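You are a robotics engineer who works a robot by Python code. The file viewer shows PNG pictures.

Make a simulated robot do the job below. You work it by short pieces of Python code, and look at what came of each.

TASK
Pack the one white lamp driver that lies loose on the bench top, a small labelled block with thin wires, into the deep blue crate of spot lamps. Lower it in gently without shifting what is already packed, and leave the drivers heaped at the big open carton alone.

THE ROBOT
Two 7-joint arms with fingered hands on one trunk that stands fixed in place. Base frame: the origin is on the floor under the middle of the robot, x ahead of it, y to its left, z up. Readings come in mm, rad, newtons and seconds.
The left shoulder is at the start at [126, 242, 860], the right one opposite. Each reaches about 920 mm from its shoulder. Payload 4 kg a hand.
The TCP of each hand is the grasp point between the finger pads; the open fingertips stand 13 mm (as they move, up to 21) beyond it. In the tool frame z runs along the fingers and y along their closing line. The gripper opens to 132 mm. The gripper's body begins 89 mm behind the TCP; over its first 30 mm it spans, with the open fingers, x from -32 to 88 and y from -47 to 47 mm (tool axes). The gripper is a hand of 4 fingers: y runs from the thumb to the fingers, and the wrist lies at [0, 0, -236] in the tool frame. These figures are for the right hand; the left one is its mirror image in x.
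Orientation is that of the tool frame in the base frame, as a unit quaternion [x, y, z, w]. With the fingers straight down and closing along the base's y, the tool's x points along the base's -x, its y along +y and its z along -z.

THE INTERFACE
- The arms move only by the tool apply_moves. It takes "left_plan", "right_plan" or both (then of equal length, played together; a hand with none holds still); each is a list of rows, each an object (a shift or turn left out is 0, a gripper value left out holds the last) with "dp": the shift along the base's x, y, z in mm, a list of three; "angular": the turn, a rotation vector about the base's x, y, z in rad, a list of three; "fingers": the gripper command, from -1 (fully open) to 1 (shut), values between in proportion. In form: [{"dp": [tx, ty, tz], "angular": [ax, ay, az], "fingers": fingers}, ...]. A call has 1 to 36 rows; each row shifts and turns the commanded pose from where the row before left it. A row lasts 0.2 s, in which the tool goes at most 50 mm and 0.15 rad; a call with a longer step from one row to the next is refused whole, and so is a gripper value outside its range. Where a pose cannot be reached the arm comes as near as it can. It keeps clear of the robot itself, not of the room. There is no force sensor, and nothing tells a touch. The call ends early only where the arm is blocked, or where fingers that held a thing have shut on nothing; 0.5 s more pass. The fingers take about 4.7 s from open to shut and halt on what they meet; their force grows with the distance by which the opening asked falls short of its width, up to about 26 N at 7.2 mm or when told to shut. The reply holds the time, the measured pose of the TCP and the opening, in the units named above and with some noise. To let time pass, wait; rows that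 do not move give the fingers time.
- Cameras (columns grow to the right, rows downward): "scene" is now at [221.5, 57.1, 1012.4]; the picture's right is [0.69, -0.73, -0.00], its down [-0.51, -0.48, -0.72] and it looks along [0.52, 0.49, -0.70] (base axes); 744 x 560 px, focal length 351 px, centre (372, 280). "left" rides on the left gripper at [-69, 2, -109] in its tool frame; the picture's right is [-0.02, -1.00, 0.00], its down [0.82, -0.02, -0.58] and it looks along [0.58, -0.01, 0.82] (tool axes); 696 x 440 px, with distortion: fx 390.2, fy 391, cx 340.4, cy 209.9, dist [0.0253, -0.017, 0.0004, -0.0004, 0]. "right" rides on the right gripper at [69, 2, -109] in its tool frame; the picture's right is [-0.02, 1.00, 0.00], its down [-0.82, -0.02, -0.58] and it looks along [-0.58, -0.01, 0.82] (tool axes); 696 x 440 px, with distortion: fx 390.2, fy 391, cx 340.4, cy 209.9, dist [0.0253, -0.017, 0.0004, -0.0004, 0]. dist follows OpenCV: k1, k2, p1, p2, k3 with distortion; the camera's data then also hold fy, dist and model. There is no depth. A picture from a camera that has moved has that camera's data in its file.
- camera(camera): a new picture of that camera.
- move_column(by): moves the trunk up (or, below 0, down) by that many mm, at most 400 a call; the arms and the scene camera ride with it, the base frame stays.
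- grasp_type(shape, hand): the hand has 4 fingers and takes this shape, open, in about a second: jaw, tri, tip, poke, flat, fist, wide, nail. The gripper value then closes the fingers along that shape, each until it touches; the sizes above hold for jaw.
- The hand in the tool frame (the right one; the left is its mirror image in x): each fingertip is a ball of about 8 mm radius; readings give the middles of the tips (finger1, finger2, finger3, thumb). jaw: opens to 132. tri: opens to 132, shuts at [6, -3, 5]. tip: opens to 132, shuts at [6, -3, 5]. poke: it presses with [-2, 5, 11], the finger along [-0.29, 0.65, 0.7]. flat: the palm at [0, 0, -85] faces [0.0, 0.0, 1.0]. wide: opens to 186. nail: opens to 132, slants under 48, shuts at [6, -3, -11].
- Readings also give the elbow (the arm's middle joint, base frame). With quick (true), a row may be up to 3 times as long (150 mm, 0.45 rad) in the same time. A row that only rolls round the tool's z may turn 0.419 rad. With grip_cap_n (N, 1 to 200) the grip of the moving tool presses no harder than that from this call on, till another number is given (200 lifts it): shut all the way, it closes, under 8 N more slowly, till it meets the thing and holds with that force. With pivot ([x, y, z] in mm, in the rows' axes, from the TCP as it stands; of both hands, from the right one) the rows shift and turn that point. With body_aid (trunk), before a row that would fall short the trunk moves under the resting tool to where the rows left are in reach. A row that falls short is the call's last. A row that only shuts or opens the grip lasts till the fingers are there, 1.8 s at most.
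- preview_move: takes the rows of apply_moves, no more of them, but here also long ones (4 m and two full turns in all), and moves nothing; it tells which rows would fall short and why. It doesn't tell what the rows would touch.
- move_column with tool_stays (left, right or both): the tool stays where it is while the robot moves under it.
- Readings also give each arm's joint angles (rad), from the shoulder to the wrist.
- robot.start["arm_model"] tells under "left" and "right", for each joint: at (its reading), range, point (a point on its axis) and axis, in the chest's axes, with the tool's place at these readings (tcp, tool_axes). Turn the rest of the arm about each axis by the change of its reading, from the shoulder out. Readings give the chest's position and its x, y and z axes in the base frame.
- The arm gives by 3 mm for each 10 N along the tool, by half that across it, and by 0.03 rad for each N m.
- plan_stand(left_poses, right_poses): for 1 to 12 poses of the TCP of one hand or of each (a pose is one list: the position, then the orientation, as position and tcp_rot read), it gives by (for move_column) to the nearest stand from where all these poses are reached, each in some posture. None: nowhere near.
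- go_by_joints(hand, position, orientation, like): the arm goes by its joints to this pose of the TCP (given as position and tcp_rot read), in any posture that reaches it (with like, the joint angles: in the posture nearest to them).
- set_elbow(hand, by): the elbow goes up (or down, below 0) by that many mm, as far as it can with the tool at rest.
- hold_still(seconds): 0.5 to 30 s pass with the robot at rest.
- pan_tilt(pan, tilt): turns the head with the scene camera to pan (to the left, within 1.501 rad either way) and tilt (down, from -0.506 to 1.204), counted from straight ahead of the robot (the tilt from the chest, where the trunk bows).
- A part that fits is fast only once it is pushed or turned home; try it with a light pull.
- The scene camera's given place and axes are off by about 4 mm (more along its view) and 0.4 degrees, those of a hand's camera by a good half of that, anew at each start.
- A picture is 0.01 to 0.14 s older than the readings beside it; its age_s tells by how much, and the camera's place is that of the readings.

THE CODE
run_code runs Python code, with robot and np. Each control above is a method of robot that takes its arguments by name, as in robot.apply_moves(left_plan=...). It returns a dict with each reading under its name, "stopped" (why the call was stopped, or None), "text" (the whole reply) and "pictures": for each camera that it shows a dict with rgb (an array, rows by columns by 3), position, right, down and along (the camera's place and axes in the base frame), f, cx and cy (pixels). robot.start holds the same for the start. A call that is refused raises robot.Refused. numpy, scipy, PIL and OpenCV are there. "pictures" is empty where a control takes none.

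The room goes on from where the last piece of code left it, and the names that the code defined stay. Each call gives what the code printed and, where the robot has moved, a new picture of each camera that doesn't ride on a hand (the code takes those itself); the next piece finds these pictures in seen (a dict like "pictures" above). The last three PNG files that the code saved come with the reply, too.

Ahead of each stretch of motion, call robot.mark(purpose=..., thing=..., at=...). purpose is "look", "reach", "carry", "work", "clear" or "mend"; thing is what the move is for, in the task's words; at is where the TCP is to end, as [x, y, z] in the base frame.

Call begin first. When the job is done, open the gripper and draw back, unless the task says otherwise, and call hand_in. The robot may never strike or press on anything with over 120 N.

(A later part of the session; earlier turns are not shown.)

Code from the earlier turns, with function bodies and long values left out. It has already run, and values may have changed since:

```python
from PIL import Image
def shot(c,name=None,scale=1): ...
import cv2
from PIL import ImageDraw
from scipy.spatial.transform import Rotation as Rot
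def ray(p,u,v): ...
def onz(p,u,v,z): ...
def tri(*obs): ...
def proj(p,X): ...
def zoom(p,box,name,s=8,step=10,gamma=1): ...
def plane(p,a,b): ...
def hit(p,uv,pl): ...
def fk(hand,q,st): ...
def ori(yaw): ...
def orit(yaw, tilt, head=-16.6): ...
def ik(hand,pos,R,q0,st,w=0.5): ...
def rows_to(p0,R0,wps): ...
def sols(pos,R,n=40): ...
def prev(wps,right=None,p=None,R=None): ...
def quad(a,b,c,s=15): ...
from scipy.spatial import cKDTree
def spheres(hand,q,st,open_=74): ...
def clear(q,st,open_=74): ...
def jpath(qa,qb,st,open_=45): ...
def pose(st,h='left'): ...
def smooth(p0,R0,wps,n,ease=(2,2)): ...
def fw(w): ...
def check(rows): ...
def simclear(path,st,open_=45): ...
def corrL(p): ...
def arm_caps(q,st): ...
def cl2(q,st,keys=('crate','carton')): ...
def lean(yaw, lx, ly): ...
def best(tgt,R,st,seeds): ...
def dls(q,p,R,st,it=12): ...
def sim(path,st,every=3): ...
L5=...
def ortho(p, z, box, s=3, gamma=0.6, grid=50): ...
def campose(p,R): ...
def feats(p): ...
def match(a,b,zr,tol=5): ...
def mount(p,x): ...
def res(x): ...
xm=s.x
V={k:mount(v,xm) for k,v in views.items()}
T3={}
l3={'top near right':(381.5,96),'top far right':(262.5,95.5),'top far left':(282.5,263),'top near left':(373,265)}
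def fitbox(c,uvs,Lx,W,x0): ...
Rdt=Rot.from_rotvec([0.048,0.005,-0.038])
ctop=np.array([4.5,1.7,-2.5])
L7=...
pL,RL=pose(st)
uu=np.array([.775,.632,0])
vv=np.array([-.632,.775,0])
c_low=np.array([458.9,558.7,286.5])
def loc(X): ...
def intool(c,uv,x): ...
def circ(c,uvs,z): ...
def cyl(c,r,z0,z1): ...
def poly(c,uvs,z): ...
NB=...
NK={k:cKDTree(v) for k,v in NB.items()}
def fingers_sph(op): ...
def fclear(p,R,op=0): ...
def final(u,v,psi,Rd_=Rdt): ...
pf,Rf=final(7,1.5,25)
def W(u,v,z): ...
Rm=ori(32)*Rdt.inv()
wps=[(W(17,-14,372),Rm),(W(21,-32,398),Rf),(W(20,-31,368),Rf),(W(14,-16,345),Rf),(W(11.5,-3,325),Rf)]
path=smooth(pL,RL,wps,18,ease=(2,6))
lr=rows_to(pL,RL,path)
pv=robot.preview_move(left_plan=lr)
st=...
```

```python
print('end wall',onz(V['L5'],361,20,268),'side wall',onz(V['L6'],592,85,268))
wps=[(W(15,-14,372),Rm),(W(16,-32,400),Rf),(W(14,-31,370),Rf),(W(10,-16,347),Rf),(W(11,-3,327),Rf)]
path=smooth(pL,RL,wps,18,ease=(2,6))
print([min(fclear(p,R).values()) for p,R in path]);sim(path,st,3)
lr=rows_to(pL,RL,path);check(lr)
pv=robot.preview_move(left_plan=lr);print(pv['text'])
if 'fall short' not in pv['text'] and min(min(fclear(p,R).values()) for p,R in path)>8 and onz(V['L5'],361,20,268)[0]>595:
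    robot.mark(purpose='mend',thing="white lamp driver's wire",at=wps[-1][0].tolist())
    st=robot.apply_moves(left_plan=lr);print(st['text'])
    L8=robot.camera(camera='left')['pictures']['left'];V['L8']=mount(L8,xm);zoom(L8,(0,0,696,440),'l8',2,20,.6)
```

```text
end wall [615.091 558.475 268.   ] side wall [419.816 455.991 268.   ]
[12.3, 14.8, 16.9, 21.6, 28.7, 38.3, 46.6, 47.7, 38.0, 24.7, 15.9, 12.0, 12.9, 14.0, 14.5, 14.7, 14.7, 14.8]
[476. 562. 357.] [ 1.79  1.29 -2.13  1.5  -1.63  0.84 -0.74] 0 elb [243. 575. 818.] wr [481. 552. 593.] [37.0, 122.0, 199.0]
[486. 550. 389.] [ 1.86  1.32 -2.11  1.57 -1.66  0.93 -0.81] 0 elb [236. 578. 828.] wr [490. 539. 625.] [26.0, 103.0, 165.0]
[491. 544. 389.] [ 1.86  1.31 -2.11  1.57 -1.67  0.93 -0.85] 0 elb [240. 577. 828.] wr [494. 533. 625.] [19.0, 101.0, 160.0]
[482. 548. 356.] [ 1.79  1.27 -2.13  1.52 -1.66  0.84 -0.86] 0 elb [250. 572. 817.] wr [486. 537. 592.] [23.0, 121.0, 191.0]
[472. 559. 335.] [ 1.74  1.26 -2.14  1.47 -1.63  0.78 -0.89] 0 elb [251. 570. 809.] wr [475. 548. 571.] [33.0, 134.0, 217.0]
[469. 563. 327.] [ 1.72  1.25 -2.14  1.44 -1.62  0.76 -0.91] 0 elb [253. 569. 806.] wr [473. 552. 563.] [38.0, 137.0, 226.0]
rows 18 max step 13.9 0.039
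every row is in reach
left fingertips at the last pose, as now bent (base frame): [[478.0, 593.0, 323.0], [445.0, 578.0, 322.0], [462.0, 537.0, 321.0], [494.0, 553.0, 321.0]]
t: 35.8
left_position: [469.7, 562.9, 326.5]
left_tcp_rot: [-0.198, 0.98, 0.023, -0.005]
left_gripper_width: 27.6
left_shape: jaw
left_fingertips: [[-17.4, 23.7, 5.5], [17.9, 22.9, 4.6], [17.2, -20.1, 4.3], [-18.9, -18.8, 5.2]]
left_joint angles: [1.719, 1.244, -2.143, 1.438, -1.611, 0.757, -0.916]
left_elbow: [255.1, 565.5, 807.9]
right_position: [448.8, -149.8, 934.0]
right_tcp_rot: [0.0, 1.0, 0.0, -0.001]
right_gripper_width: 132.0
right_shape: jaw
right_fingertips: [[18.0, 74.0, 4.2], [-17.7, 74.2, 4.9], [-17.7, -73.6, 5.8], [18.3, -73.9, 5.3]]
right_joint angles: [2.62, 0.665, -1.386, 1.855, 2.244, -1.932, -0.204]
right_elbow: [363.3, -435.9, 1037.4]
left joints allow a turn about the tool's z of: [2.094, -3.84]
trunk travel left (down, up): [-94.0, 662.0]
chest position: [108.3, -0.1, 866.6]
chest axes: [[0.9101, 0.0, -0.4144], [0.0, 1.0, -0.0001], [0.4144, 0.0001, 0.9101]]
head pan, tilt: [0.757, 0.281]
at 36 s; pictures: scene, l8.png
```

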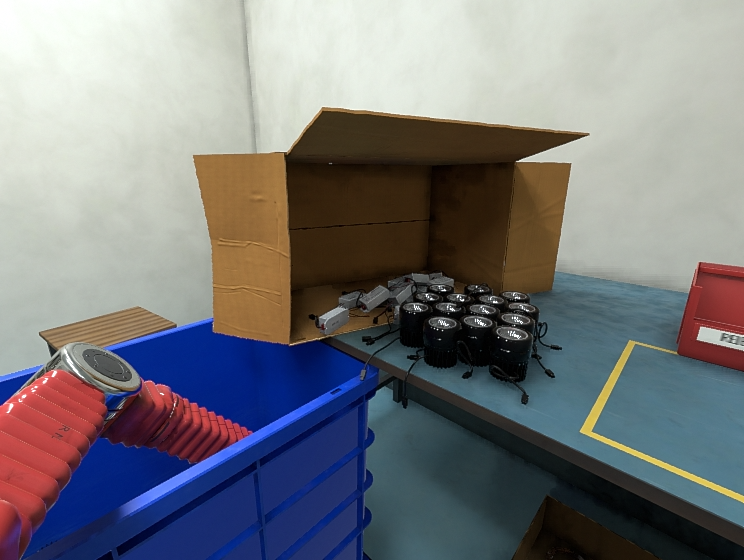

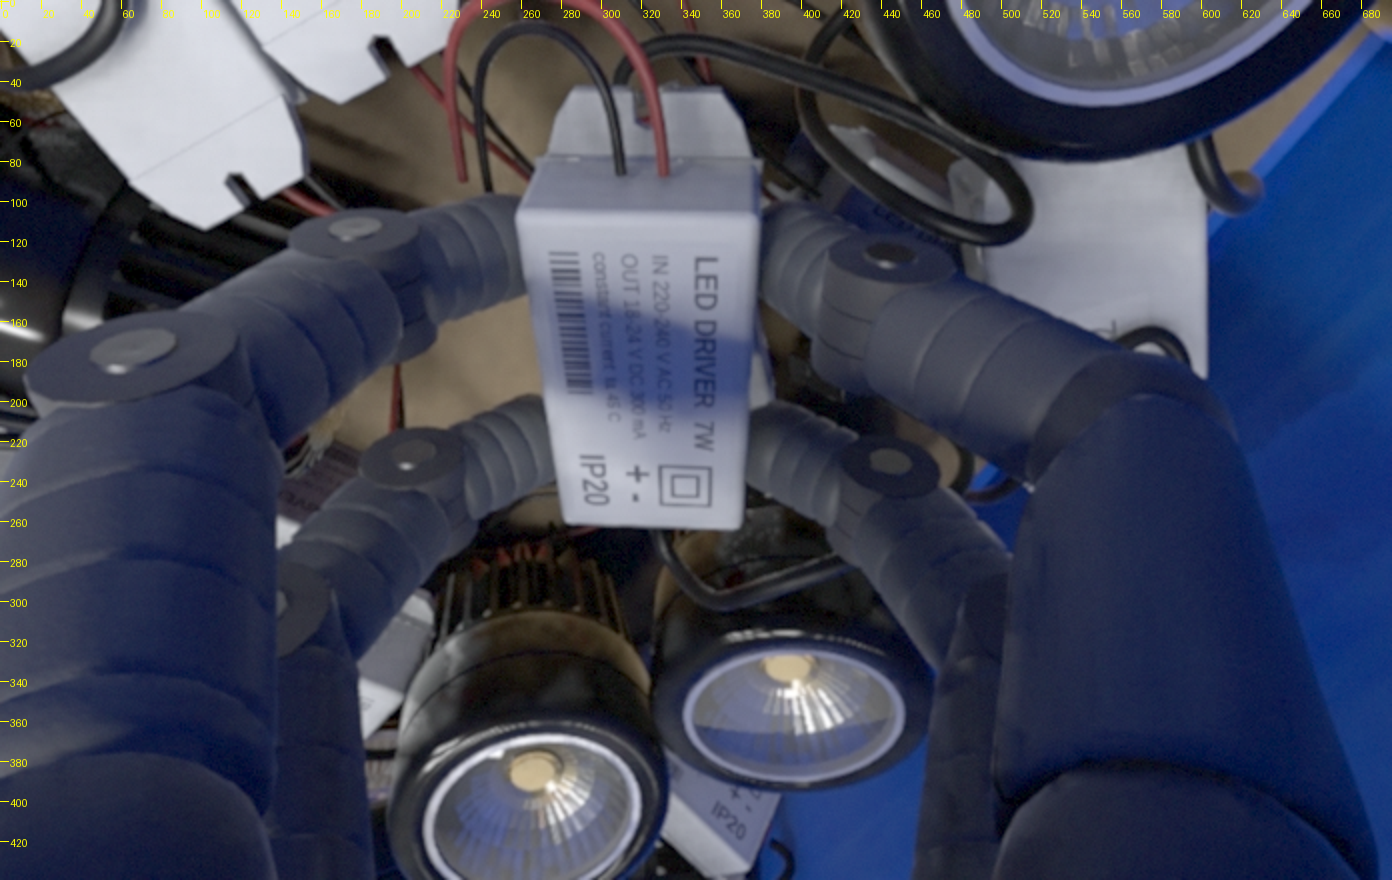

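```python
pL,RL=pose(st)
zoom(L8,(230,0,540,330),'a',4,20,.45)
for k in T3: print(k,proj(V['L8'],T3[k]).round(1))
for nm,X in[('led1',[412.4,509.1,327.1]),('led2',[365.3,547.2,337.5]),('slot2',[462.6,634.9,313.]),('d2P',[476.3,495.4,292.9])]:print(nm,proj(V['L8'],X).round(1))
print('lamp3',circ(V['L8'],[(480,3),(510,40),(550,53),(600,38),(642,3)],339),'lamp1',circ(V['L8'],[(341,357),(394,322),(452,357),(398,391)],339))
l8=[(378.5,106.5),(258.5,104.5),(282,261),(371,264.5)]
print(fitbox(V['L8'],l8,62.7,33.4,np.array([0,0,-2,0.001,0.001,0.001])),fitbox(V['L8'],list(l3.values()),62.7,33.4,np.array([0,0,-2,0.001,0.001,0.001])))
ims=[ortho(V[k],289,(400,560,440,620),4,.5,20) for k in('L5','L6','L7','L8')]
im=Image.new('RGB',(1280,1440))
for i,x in enumerate(ims):im.paste(x,((i%2)*640,(i//2)*720))
im.save('b.png')
```

```text
A [320.7 217.7]
B [391.8 206.2]
C [361.5  72.9]
D [277.5  87.7]
sq [311.8 112.1]
plus [333.9 114.8]
d2corner [388.7 145. ]
lamp ring [396.2 349.3]
lamp led [392.9 326.8]
slot [199.5   9.8]
led1 [394.7 331.4]
led2 [269.8 385.1]
slot2 [122.6  86.6]
d2P [493.2 186.5]
lamp3 (array([545.5, 543.7]), 19.3) lamp1 (array([410.4, 508.4]), 22.5)
(array([ 6.296,  3.972, -1.45 ,  0.07 , -0.07 , -0.045]), np.float64(0.46377695450354395)) (array([ 4.629,  3.243, -1.167,  0.045,  0.016, -0.042]), np.float64(0.25390121953000744))
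at 36 s; pictures: a.png, b.png
```

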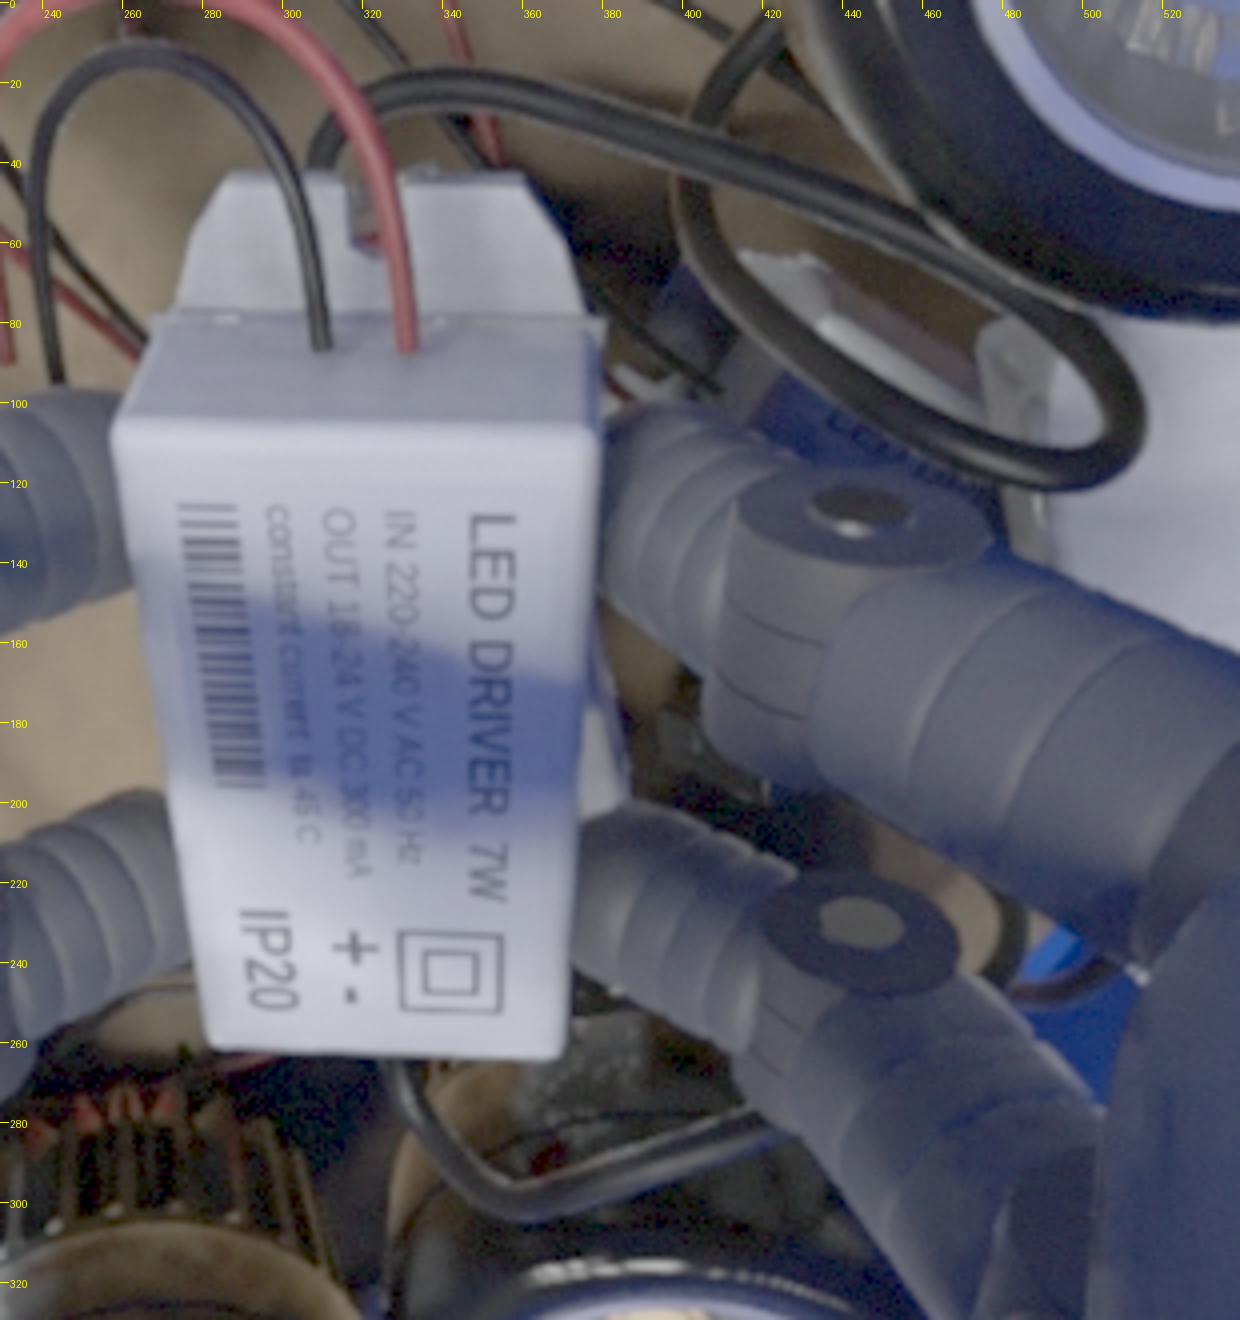

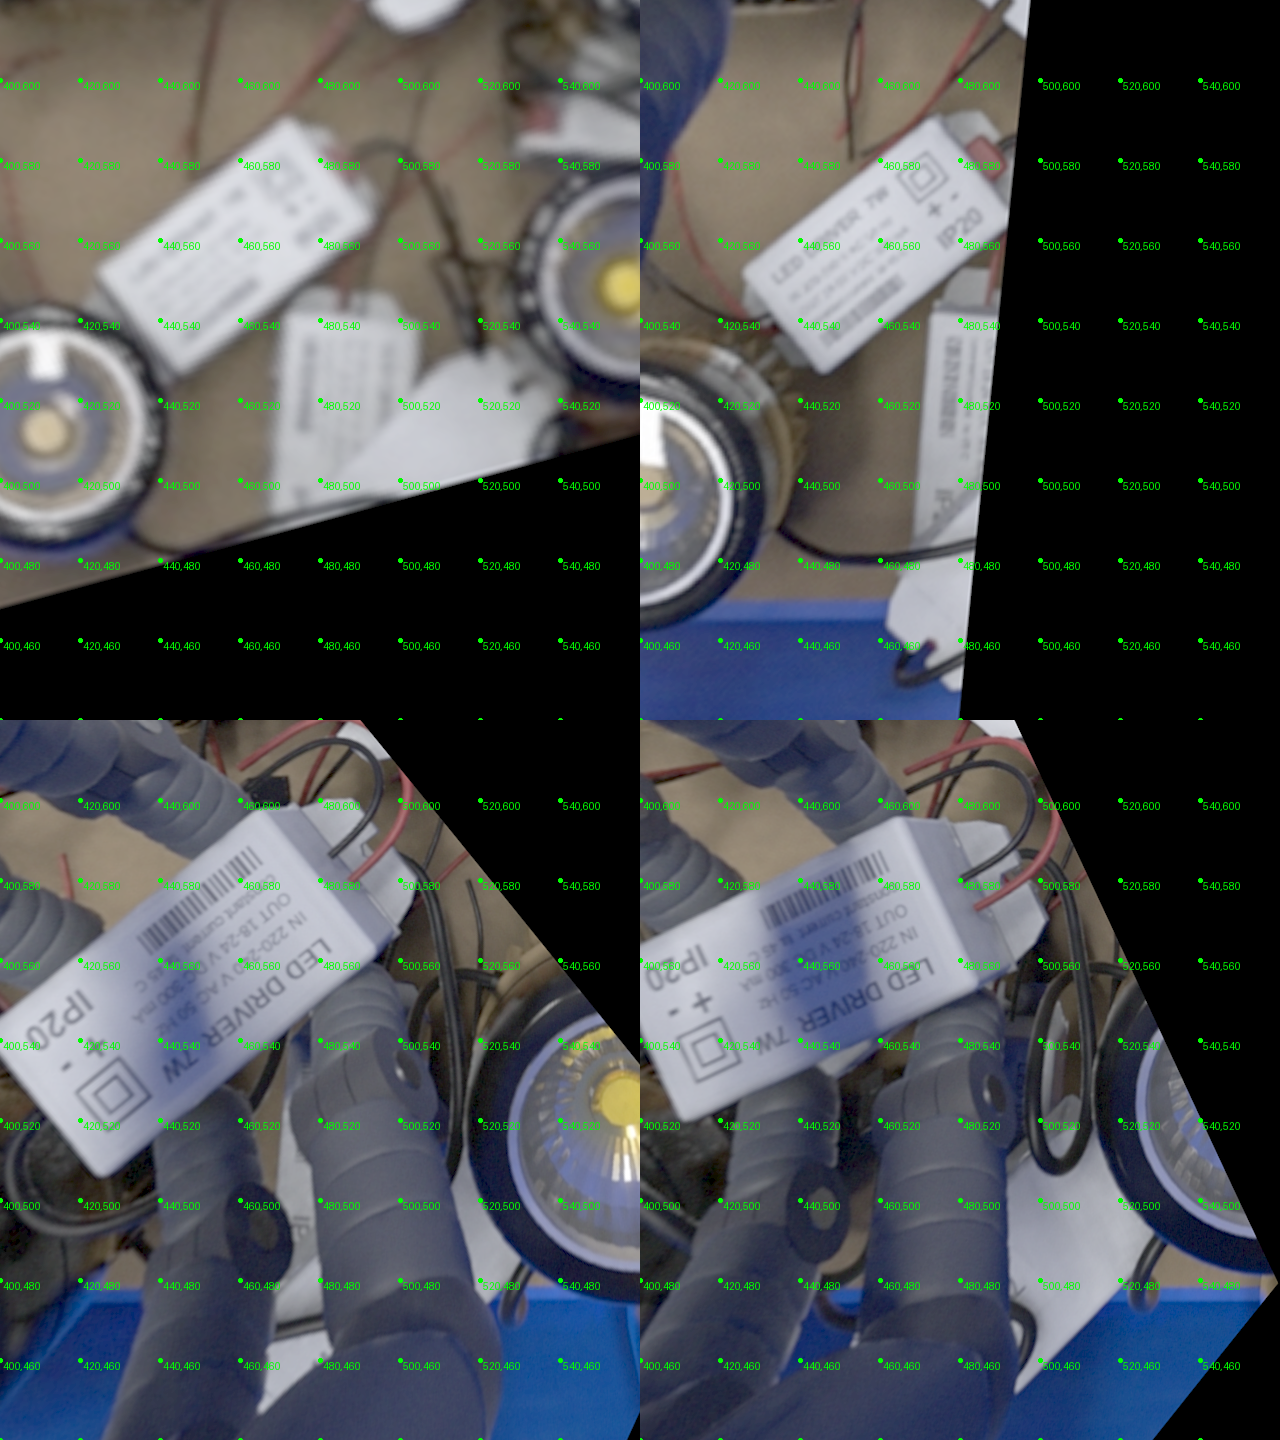

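```python
def overlay(k,name,extra=[]):
    p=V[k];im=Image.fromarray((255*(p['rgb']/255.)**.55).astype(np.uint8)).resize((1392,880),Image.BICUBIC);d=ImageDraw.Draw(im)
    for c in((550.2,543.3,339),(411.6,507.7,339)):
        for a in np.linspace(0,6.28,50):
            u=(proj(p,np.array(c)+22.9*np.array([np.cos(a),np.sin(a),0]))+.5)*2;d.ellipse([u[0]-1.5,u[1]-1.5,u[0]+1.5,u[1]+1.5],fill='red')
    d.line([tuple((proj(p,T3[c])+.5)*2) for c in 'ABCDA'],fill='lime')
    for X in extra:
        u=(proj(p,X)+.5)*2;d.ellipse([u[0]-3,u[1]-3,u[0]+3,u[1]+3],fill='yellow')
    im.save(name+'.png')
overlay('L8','a',[[462.6,634.9,313.],T3['slot']])
print('loop end',tri((V['L5'],417.5,20.5),(V['L8'],510,113)))
print('slot1',tri((V['L6'],381.5,7),(V['L8'],189,20)),tri((V['L5'],412,85.5),(V['L8'],189,20)),tri((V['L7'],236,6),(V['L5'],412,85.5)))
print('slot2',tri((V['L5'],425.5,101.3),(V['L8'],116,88)))
print('led1',tri((V['L6'],537.7,118),(V['L8'],393.5,332)),tri((V['L5'],491.5,30.3),(V['L8'],393.5,332)))
def body(p,R,ct=ctop,Rd_=Rdt):
    B=np.array([[sx*x,sy*y,21.5] for sx in(-1,1) for sy in(-1,1) for x,y in((31.3,16.7),(37,15),(41,11),(41,0))]);return p+R.apply(ct+Rd_.apply(B))
print('driver to lamp3 on the loop',[round(float(NK['lamp3'].query(body(p,R))[0].min()),1) for p,R in path])
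print('final',{k:round(float(t.query(body(pf,Rf))[0].min()),1) for k,t in NK.items()})
```

```text
loop end (array([512.2, 526.5, 326.8]), [1.6, 1.6])
slot1 (array([492.9, 618.4, 318. ]), [0.2, 0.2]) (array([491.4, 618.4, 313.9]), [0.9, 0.9]) (array([491.7, 618.8, 310.3]), [0.4, 0.4])
slot2 (array([462.3, 634.5, 315. ]), [1.3, 1.3])
led1 (array([412.1, 509.7, 327.4]), [0.2, 0.2]) (array([410.8, 508.6, 326.1]), [0.0, 0.0])
driver to lamp3 on the loop [25.3, 22.6, 19.4, 18.3, 22.7, 32.0, 41.0, 42.1, 32.2, 18.3, 8.1, 4.7, 10.7, 14.6, 17.7, 19.9, 21.3, 21.9]
final {'lamp1': 5.7, 'lamp2': 29.0, 'lamp3': 23.5, 'lying': 37.4, 'U1': 19.9, 'U2': 39.7, 'D3': 40.4}
at 36 s; pictures: a.png
```

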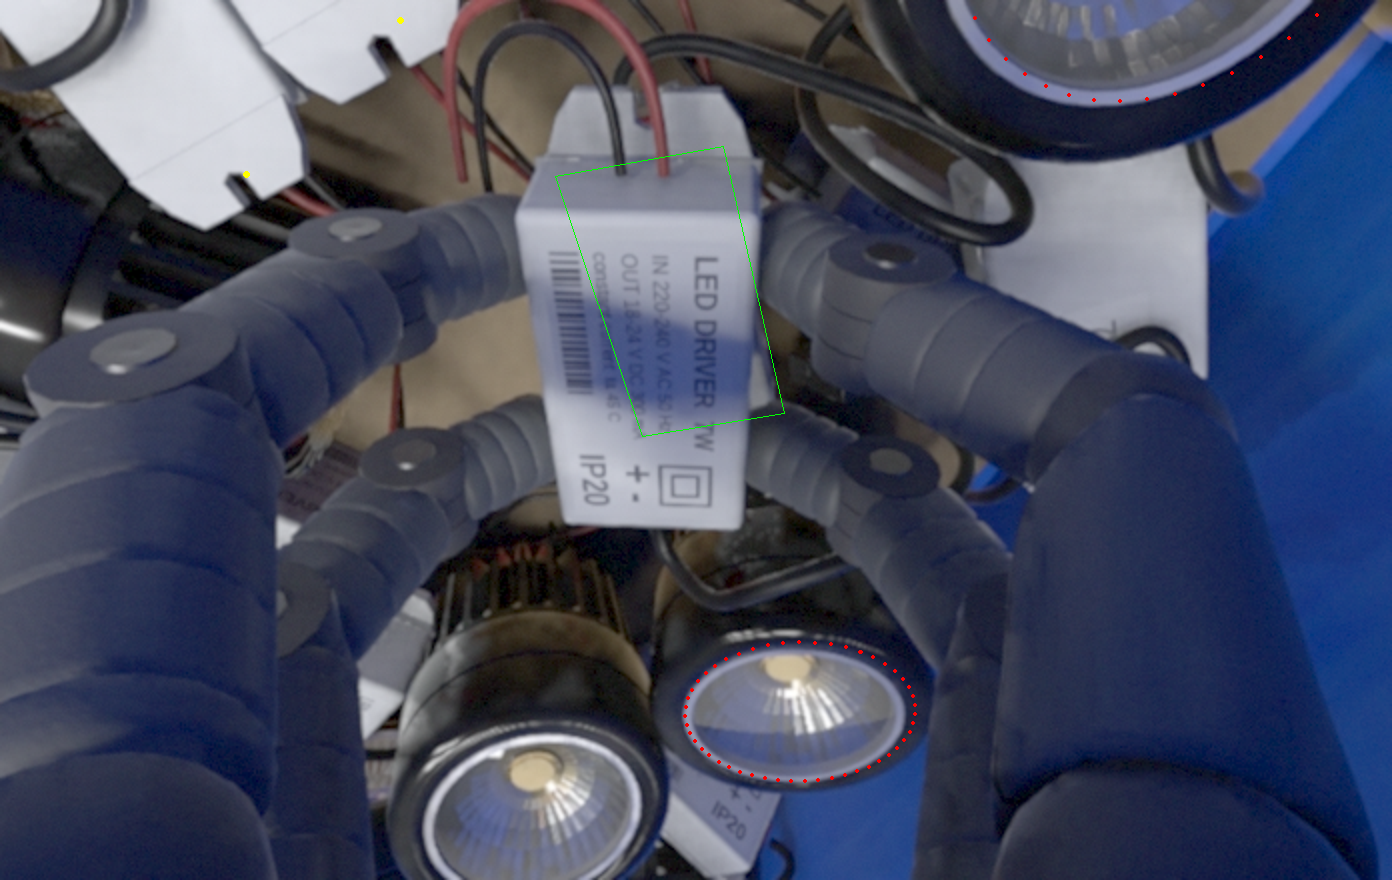

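```python
Rdt2=Rot.from_rotvec([0.068,-0.075,-0.041]);ctop=np.array([6.2,2.4,-2.8])
for psi,u_,v_ in((25,7,1.5),(23,6,2),(22,6,2)):
    p,R=final(u_,v_,psi,Rdt2);print(psi,u_,v_,p,fclear(p,R,5),{k:round(float(t.query(body(p,R,ctop,Rdt2))[0].min()),1) for k,t in NK.items()})
pf,Rf=final(6,2,23,Rdt2);pf[2]=306.3
path=smooth(pL,RL,[(pf+[0,0,7],Rf),(pf,Rf)],9,ease=(2,6))
lr=rows_to(pL,RL,path);check(lr)
pv=robot.preview_move(left_plan=lr);print(pv['text'])
if 'fall short' not in pv['text'] and min(fclear(pf,Rf,5).values())>4:
    robot.mark(purpose='carry',thing='white lamp driver',at=pf.tolist())
    st=robot.apply_moves(left_plan=lr);print(st['text'])
    L9=robot.camera(camera='left')['pictures']['left'];V['L9']=mount(L9,xm);overlay('L9','a')
```

```text
25 7 1.5 [469.724 564.558 304.582] {'lamp1': 19.3, 'lamp2': 48.5, 'lamp3': 3.7, 'lying': 13.8, 'U1': 9.6, 'U2': 8.2, 'D3': 6.9} {'lamp1': 5.7, 'lamp2': 29.0, 'lamp3': 23.5, 'lying': 37.4, 'U1': 19.9, 'U2': 39.7, 'D3': 40.4}
23 6 2 [468.639 564.092 304.582] {'lamp1': 16.7, 'lamp2': 48.7, 'lamp3': 6.3, 'lying': 13.2, 'U1': 9.8, 'U2': 8.8, 'D3': 6.7} {'lamp1': 5.4, 'lamp2': 27.9, 'lamp3': 23.8, 'lying': 38.0, 'U1': 20.9, 'U2': 40.6, 'D3': 39.4}
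22 6 2 [468.639 563.981 304.582] {'lamp1': 15.9, 'lamp2': 49.2, 'lamp3': 7.0, 'lying': 12.8, 'U1': 9.6, 'U2': 9.1, 'D3': 6.5} {'lamp1': 5.7, 'lamp2': 27.9, 'lamp3': 23.5, 'lying': 38.6, 'U1': 21.2, 'U2': 41.0, 'D3': 38.9}
rows 9 max step 3.5 0.02
every row is in reach
left fingertips at the last pose, as now bent (base frame): [[477.0, 593.0, 302.0], [444.0, 580.0, 304.0], [459.0, 540.0, 302.0], [493.0, 554.0, 299.0]]
t: 38.0
left_position: [469.3, 563.6, 306.3]
left_tcp_rot: [-0.181, 0.982, 0.026, -0.043]
left_gripper_width: 27.6
left_shape: jaw
left_fingertips: [[-17.4, 23.7, 5.5], [17.9, 22.9, 4.6], [17.2, -20.1, 4.3], [-18.9, -18.8, 5.2]]
left_joint angles: [1.663, 1.164, -2.129, 1.321, -1.506, 0.799, -1.033]
left_elbow: [276.0, 556.7, 793.3]
right_position: [448.8, -149.9, 934.0]
right_tcp_rot: [0.0, 1.0, 0.0, -0.001]
right_gripper_width: 132.0
right_shape: jaw
right_fingertips: [[18.0, 74.0, 4.2], [-17.7, 74.2, 4.9], [-17.7, -73.6, 5.8], [18.3, -73.9, 5.3]]
right_joint angles: [2.62, 0.665, -1.386, 1.855, 2.244, -1.932, -0.204]
right_elbow: [363.3, -435.9, 1037.4]
left joints allow a turn about the tool's z of: [1.92, -4.014]
trunk travel left (down, up): [-94.0, 662.0]
chest position: [107.8, 0.3, 867.3]
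chest axes: [[0.9102, 0.0, -0.4142], [0.0, 1.0, 0.0001], [0.4142, -0.0001, 0.9102]]
head pan, tilt: [0.757, 0.281]
at 38 s; pictures: scene, a.png
```

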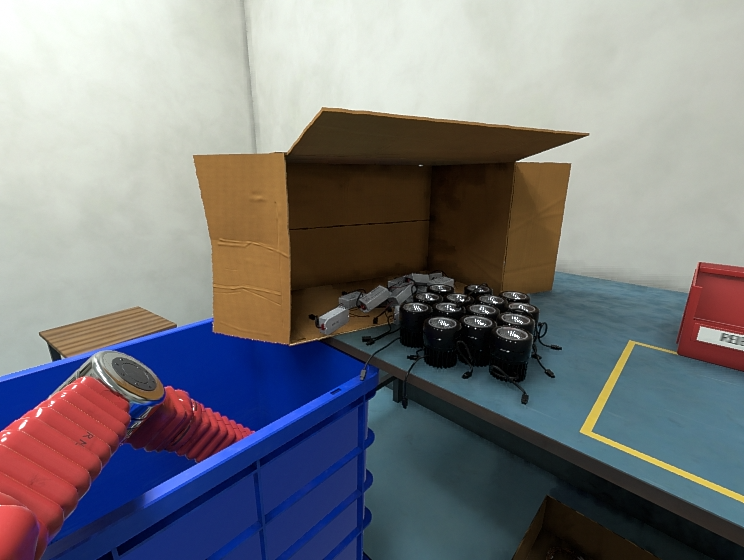

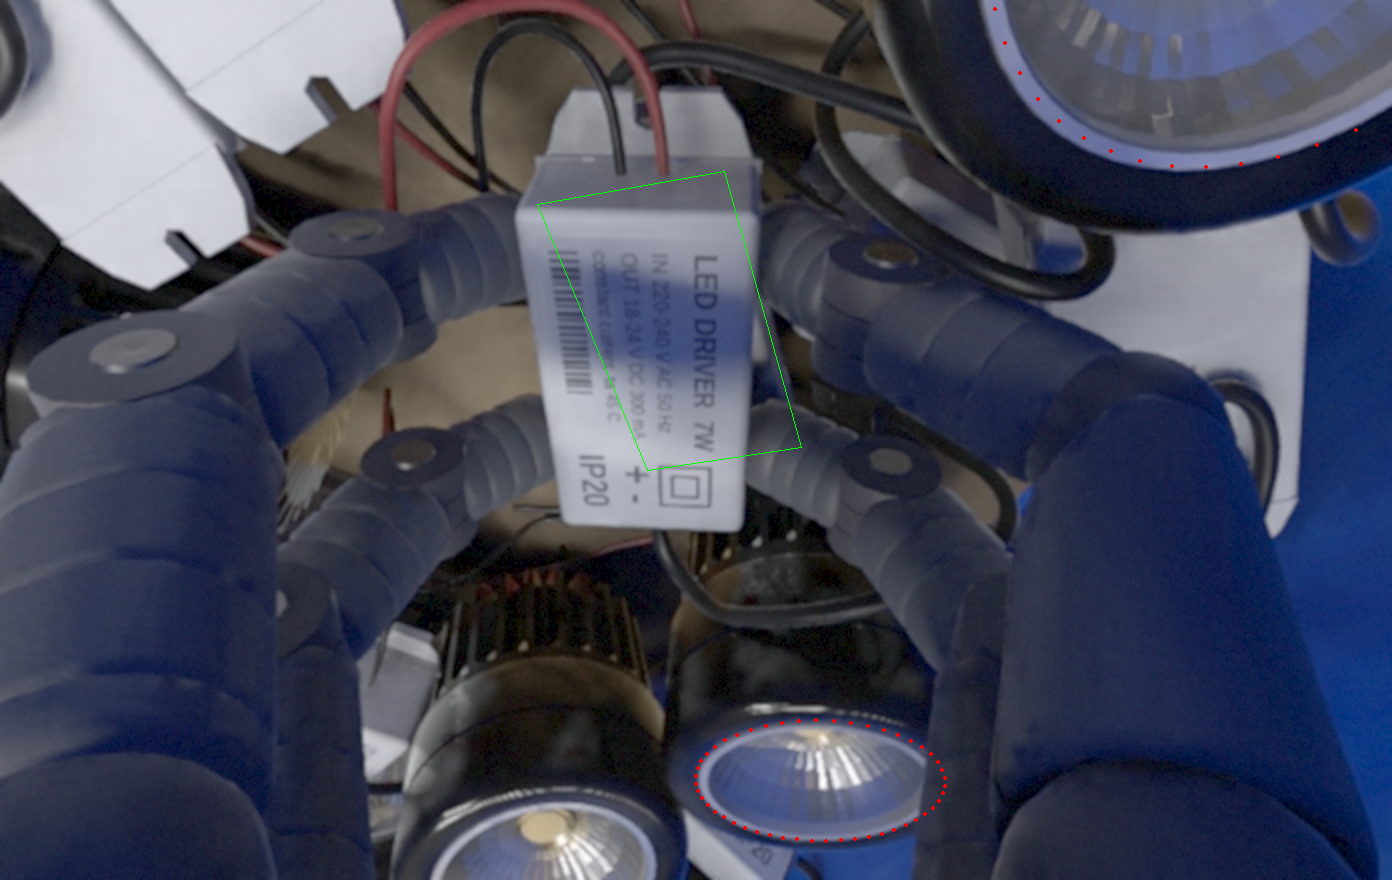

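```python
def shift(a,b,box):
    g=lambda p:cv2.cvtColor(p['rgb'],cv2.COLOR_RGB2GRAY)[box[1]:box[3],box[0]:box[2]].astype('f4')
    hp=lambda x:x-cv2.GaussianBlur(x,(0,0),3)
    w=np.eye(2,3,dtype='f4')
    try: cc,w=cv2.findTransformECC(hp(g(a)),hp(g(b)),w,cv2.MOTION_TRANSLATION,(3,100,1e-5));return w[:,2].round(2)
    except Exception as e:return None
print('L8->L9',shift(L8,L9,(275,120,365,150)),shift(L8,L9,(285,220,362,258)))
st=robot.apply_moves(left_plan=[{'dp':[0,0,-1.5]},{'dp':[0,0,-1.0]}]);print(st['text'])
L10=robot.camera(camera='left')['pictures']['left'];V['L10']=mount(L10,xm);overlay('L10','a')
print('driver',shift(L9,L10,(275,120,365,150)),shift(L9,L10,(285,220,362,258)))
for nm,box,X in[('slot2',(60,100,125,150),[462.3,634.5,315]),('lamp1',(340,350,460,430),[411.6,507.7,339]),('lamp3',(520,40,680,125),[535,526,339])]:
    print(nm,shift(L9,L10,box),proj(V['L10'],X)-proj(V['L9'],X),proj(V['L9'],np.array(X)+[0,0,2.5])-proj(V['L9'],X))
```

```text
L8->L9 [-0.13 -0.56] [-0.17  0.34]
t: 38.9
left_position: [468.4, 564.9, 306.3]
left_tcp_rot: [-0.182, 0.982, 0.025, -0.044]
left_gripper_width: 28.0
left_shape: jaw
left_fingertips: [[-17.4, 23.7, 5.5], [17.9, 22.9, 4.6], [17.2, -20.1, 4.3], [-18.2, -18.6, 4.7]]
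left_joint angles: [1.656, 1.159, -2.126, 1.309, -1.494, 0.798, -1.044]
left_elbow: [273.2, 556.2, 790.7]
right_position: [448.4, -149.8, 933.7]
right_tcp_rot: [0.0, 1.0, 0.0, -0.001]
right_gripper_width: 132.0
right_shape: jaw
right_fingertips: [[18.0, 74.0, 4.2], [-17.7, 74.2, 4.9], [-17.7, -73.6, 5.8], [18.3, -73.9, 5.3]]
right_joint angles: [2.62, 0.665, -1.386, 1.855, 2.243, -1.932, -0.204]
right_elbow: [363.6, -437.8, 1041.5]
left joints allow a turn about the tool's z of: [1.92, -4.014]
trunk travel left (down, up): [-94.0, 662.0]
chest position: [107.4, -0.2, 867.5]
chest axes: [[0.9104, 0.0003, -0.4136], [0.0, 1.0, 0.0006], [0.4136, -0.0006, 0.9104]]
head pan, tilt: [0.757, 0.281]
driver [-0.44 -0.46] [-0.44  0.97]
slot2 [-1.06  2.82] [-1.273  0.989] [-5.153  4.204]
lamp1 [0.57 2.8 ] [0.804 2.474] [0.494 6.785]
lamp3 None [6.496 2.69 ] [8.314 5.381]
at 39 s; pictures: scene, a.png
```

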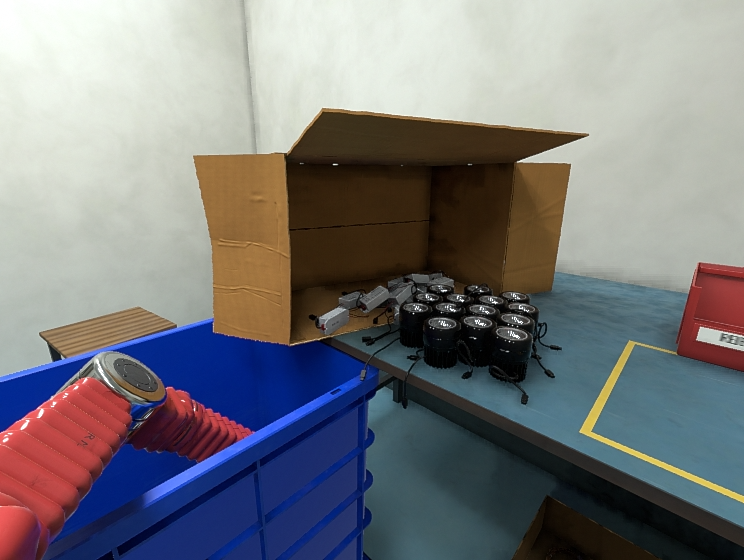

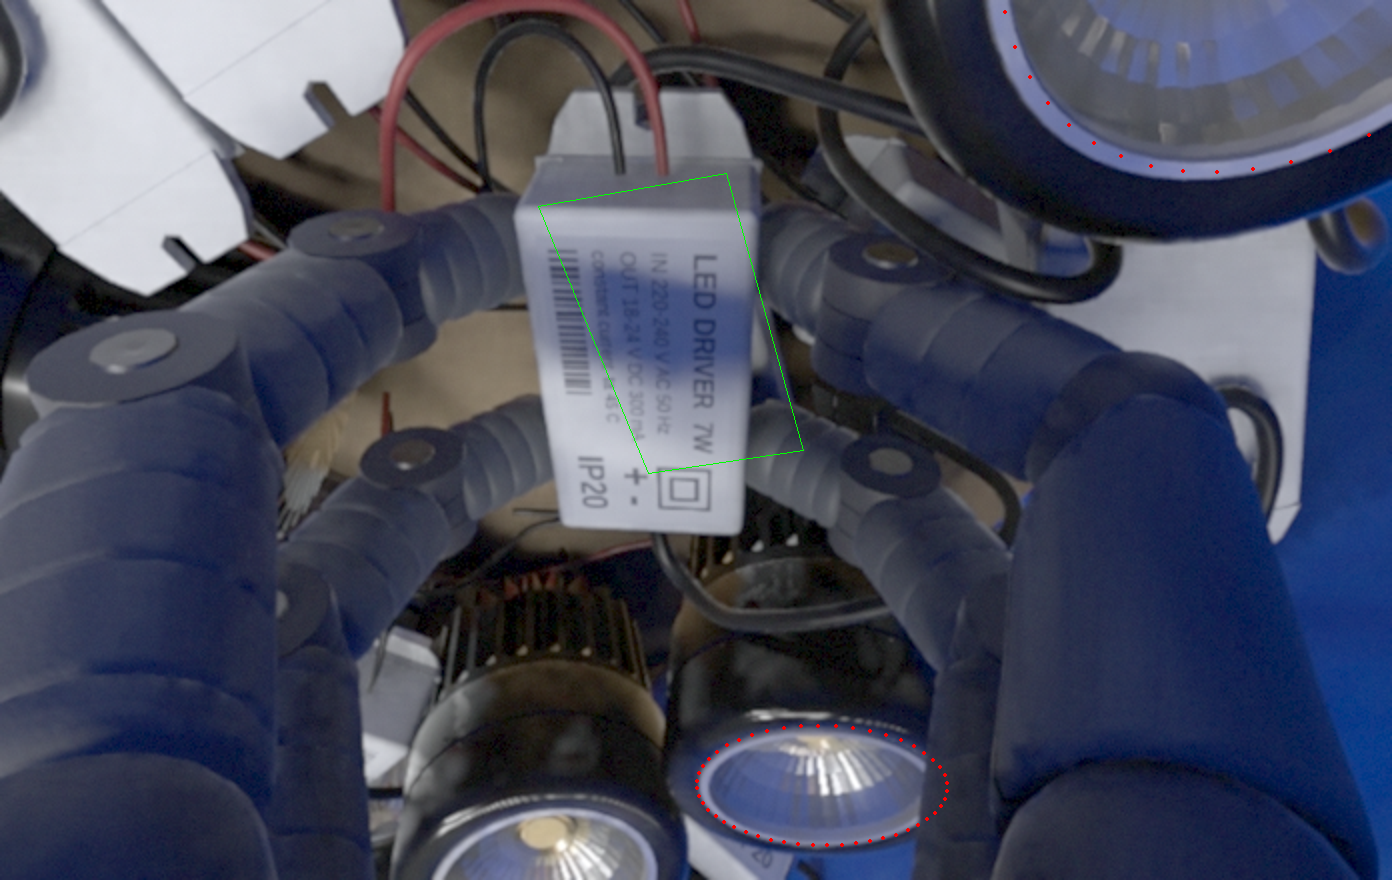

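```python
robot.mark(purpose='clear',thing='white lamp driver',at=[420,545,830])
st=robot.apply_moves(left_plan=[{'dp':[0,0,2],'fingers':fw(39)},{'fingers':fw(39)},{'fingers':fw(39)}]);print(st['text'])
L11=robot.camera(camera='left')['pictures']['left'];V['L11']=mount(L11,xm);overlay('L11','a')
```

```text
t: 40.0
left_position: [469.8, 564.7, 305.3]
left_tcp_rot: [-0.18, 0.982, 0.027, -0.042]
left_gripper_width: 41.1
left_shape: jaw
left_fingertips: [[-17.8, 27.7, 5.1], [17.6, 28.1, 4.4], [17.9, -29.7, 4.6], [-18.2, -27.8, 5.6]]
left_joint angles: [1.656, 1.161, -2.128, 1.312, -1.503, 0.794, -1.037]
left_elbow: [273.2, 556.2, 790.7]
right_position: [448.9, -149.4, 933.7]
right_tcp_rot: [0.0, 1.0, 0.0, -0.001]
right_gripper_width: 132.0
right_shape: jaw
right_fingertips: [[18.0, 74.0, 4.2], [-17.7, 74.2, 4.9], [-17.7, -73.6, 5.8], [18.3, -73.9, 5.3]]
right_joint angles: [2.62, 0.665, -1.386, 1.855, 2.244, -1.932, -0.204]
right_elbow: [363.6, -437.8, 1041.5]
left joints allow a turn about the tool's z of: [1.92, -4.014]
trunk travel left (down, up): [-94.0, 662.0]
chest position: [107.9, 0.3, 867.2]
chest axes: [[0.9101, 0.0, -0.4145], [0.0, 1.0, 0.0], [0.4145, 0.0, 0.9101]]
head pan, tilt: [0.757, 0.281]
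at 40 s; pictures: scene, a.png
```

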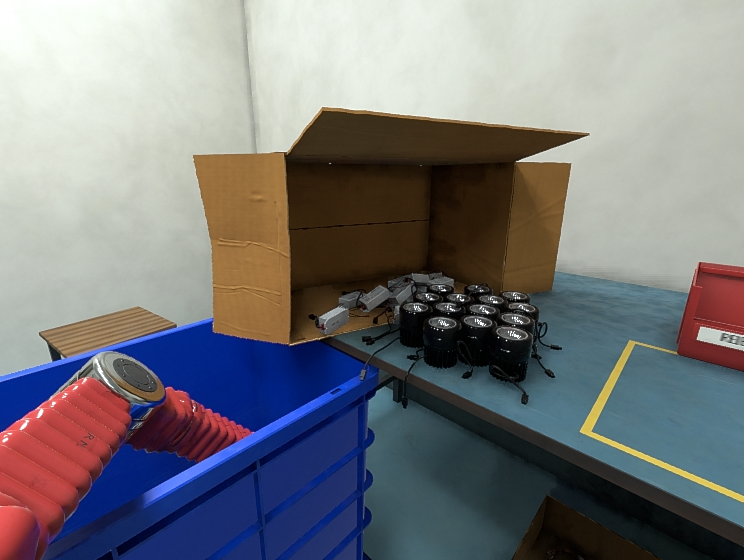

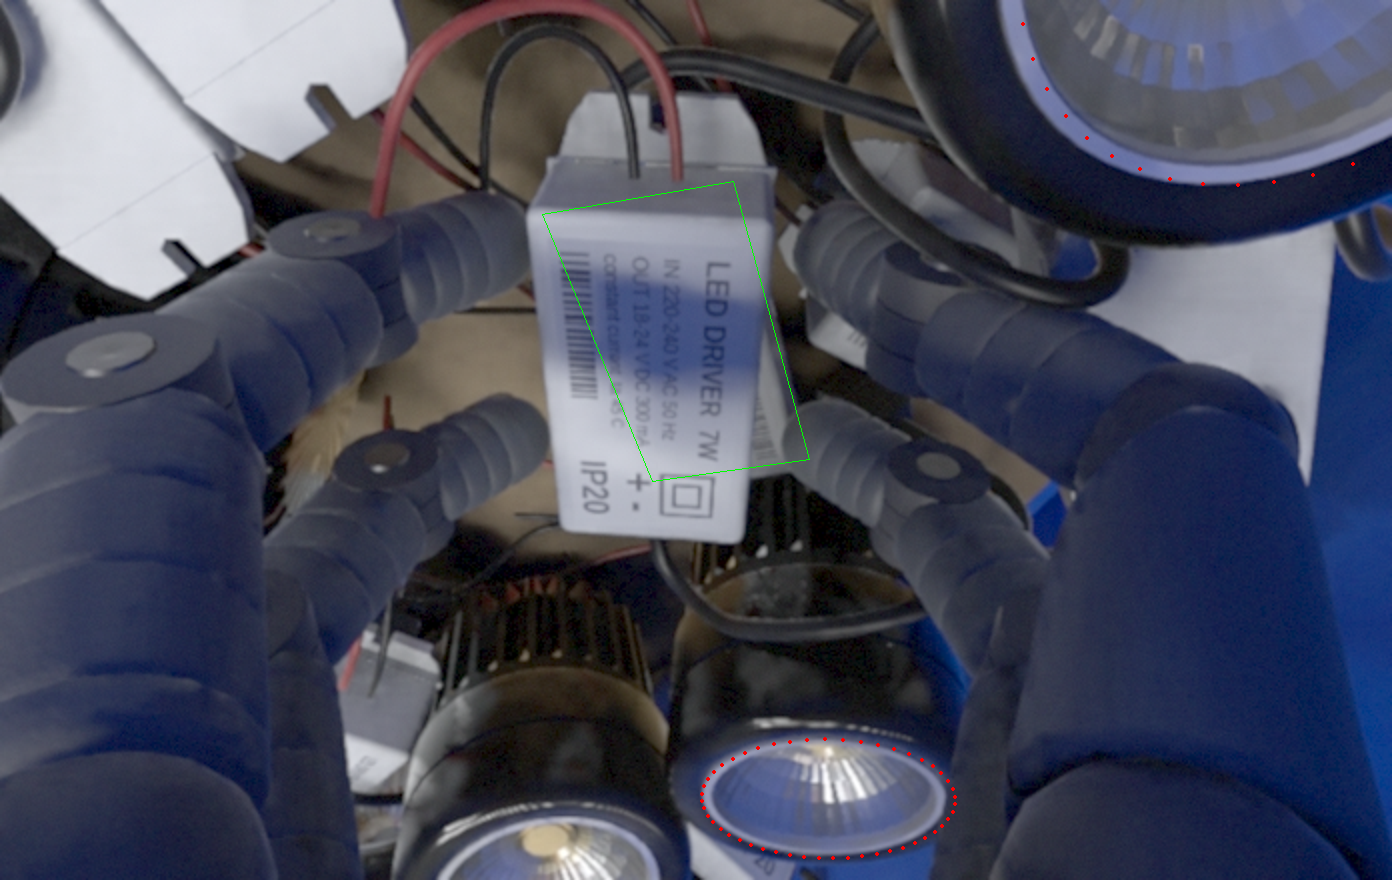

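```python
pL,RL=pose(st);ty=RL.apply([0,1,0])*[1,1,0]
wps=[(pL+1.5*ty+[0,0,10],RL),(pL+2*ty+[-1,0,45],RL),(np.array([460,573,420]),lean(15,0,1))]
path=smooth(pL,RL,wps,9,ease=(6,2));print([min(fclear(p,R,7).values()) for p,R in path]);sim(path,st,3)
lr=rows_to(pL,RL,path);check(lr)
for r,(p,R) in zip(lr,path): r['fingers']=fw(39+max(0,p[2]-355)*.25)
pv=robot.preview_move(left_plan=lr);print(pv['text'])
if 'fall short' not in pv['text']:
    st=robot.apply_moves(left_plan=lr);print(st['text'])
    L12=robot.camera(camera='left')['pictures']['left'];V['L12']=mount(L12,xm);overlay('L12','a')
```

```text
[5.9, 7.6, 10.8, 15.2, 20.7, 31.1, 47.5, 64.1, 71.7]
[469. 566. 324.] [ 1.7   1.19 -2.13  1.35 -1.52  0.83 -1.03] 0 elb [268. 562. 800.] wr [491. 557. 559.] [37.0, 128.0, 222.0]
[466. 568. 373.] [ 1.81  1.32 -2.11  1.5  -1.6   0.92 -1.03] 0 elb [235. 578. 824.] wr [481. 560. 609.] [42.0, 113.0, 190.0]
[460. 573. 420.] [ 1.91  1.46 -2.08  1.64 -1.65  0.98 -1.1 ] 0 elb [189. 591. 840.] wr [460. 569. 656.] [54.0, 84.0, 176.0]
rows 9 max step 20.7 0.04
every row is in reach
left fingertips at the last pose, as now bent (base frame): [[469.0, 604.0, 416.0], [435.0, 595.0, 416.0], [450.0, 539.0, 415.0], [484.0, 550.0, 415.0]]
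t: 42.2
left_position: [459.3, 572.7, 420.2]
left_tcp_rot: [-0.13, 0.991, 0.008, 0.003]
left_gripper_width: 55.3
left_shape: jaw
left_fingertips: [[-18.2, 34.7, 5.2], [17.8, 36.1, 5.3], [17.9, -35.1, 5.0], [-17.7, -35.2, 4.0]]
left_joint angles: [1.909, 1.473, -2.07, 1.648, -1.651, 0.984, -1.105]
left_elbow: [188.6, 593.0, 839.2]
right_position: [448.8, -149.3, 933.7]
right_tcp_rot: [0.0, 1.0, 0.0, -0.002]
right_gripper_width: 132.0
right_shape: jaw
right_fingertips: [[18.0, 74.0, 4.2], [-17.7, 74.2, 4.9], [-17.7, -73.6, 5.8], [18.3, -73.9, 5.3]]
right_joint angles: [2.621, 0.665, -1.386, 1.855, 2.244, -1.934, -0.204]
right_elbow: [363.5, -436.2, 1040.7]
left joints allow a turn about the tool's z of: [1.745, -4.014]
trunk travel left (down, up): [-94.0, 662.0]
chest position: [107.9, 0.3, 866.9]
chest axes: [[0.9099, 0.0, -0.4147], [0.0, 1.0, -0.0001], [0.4147, 0.0001, 0.9099]]
head pan, tilt: [0.757, 0.281]
at 42 s; pictures: scene, a.png
```

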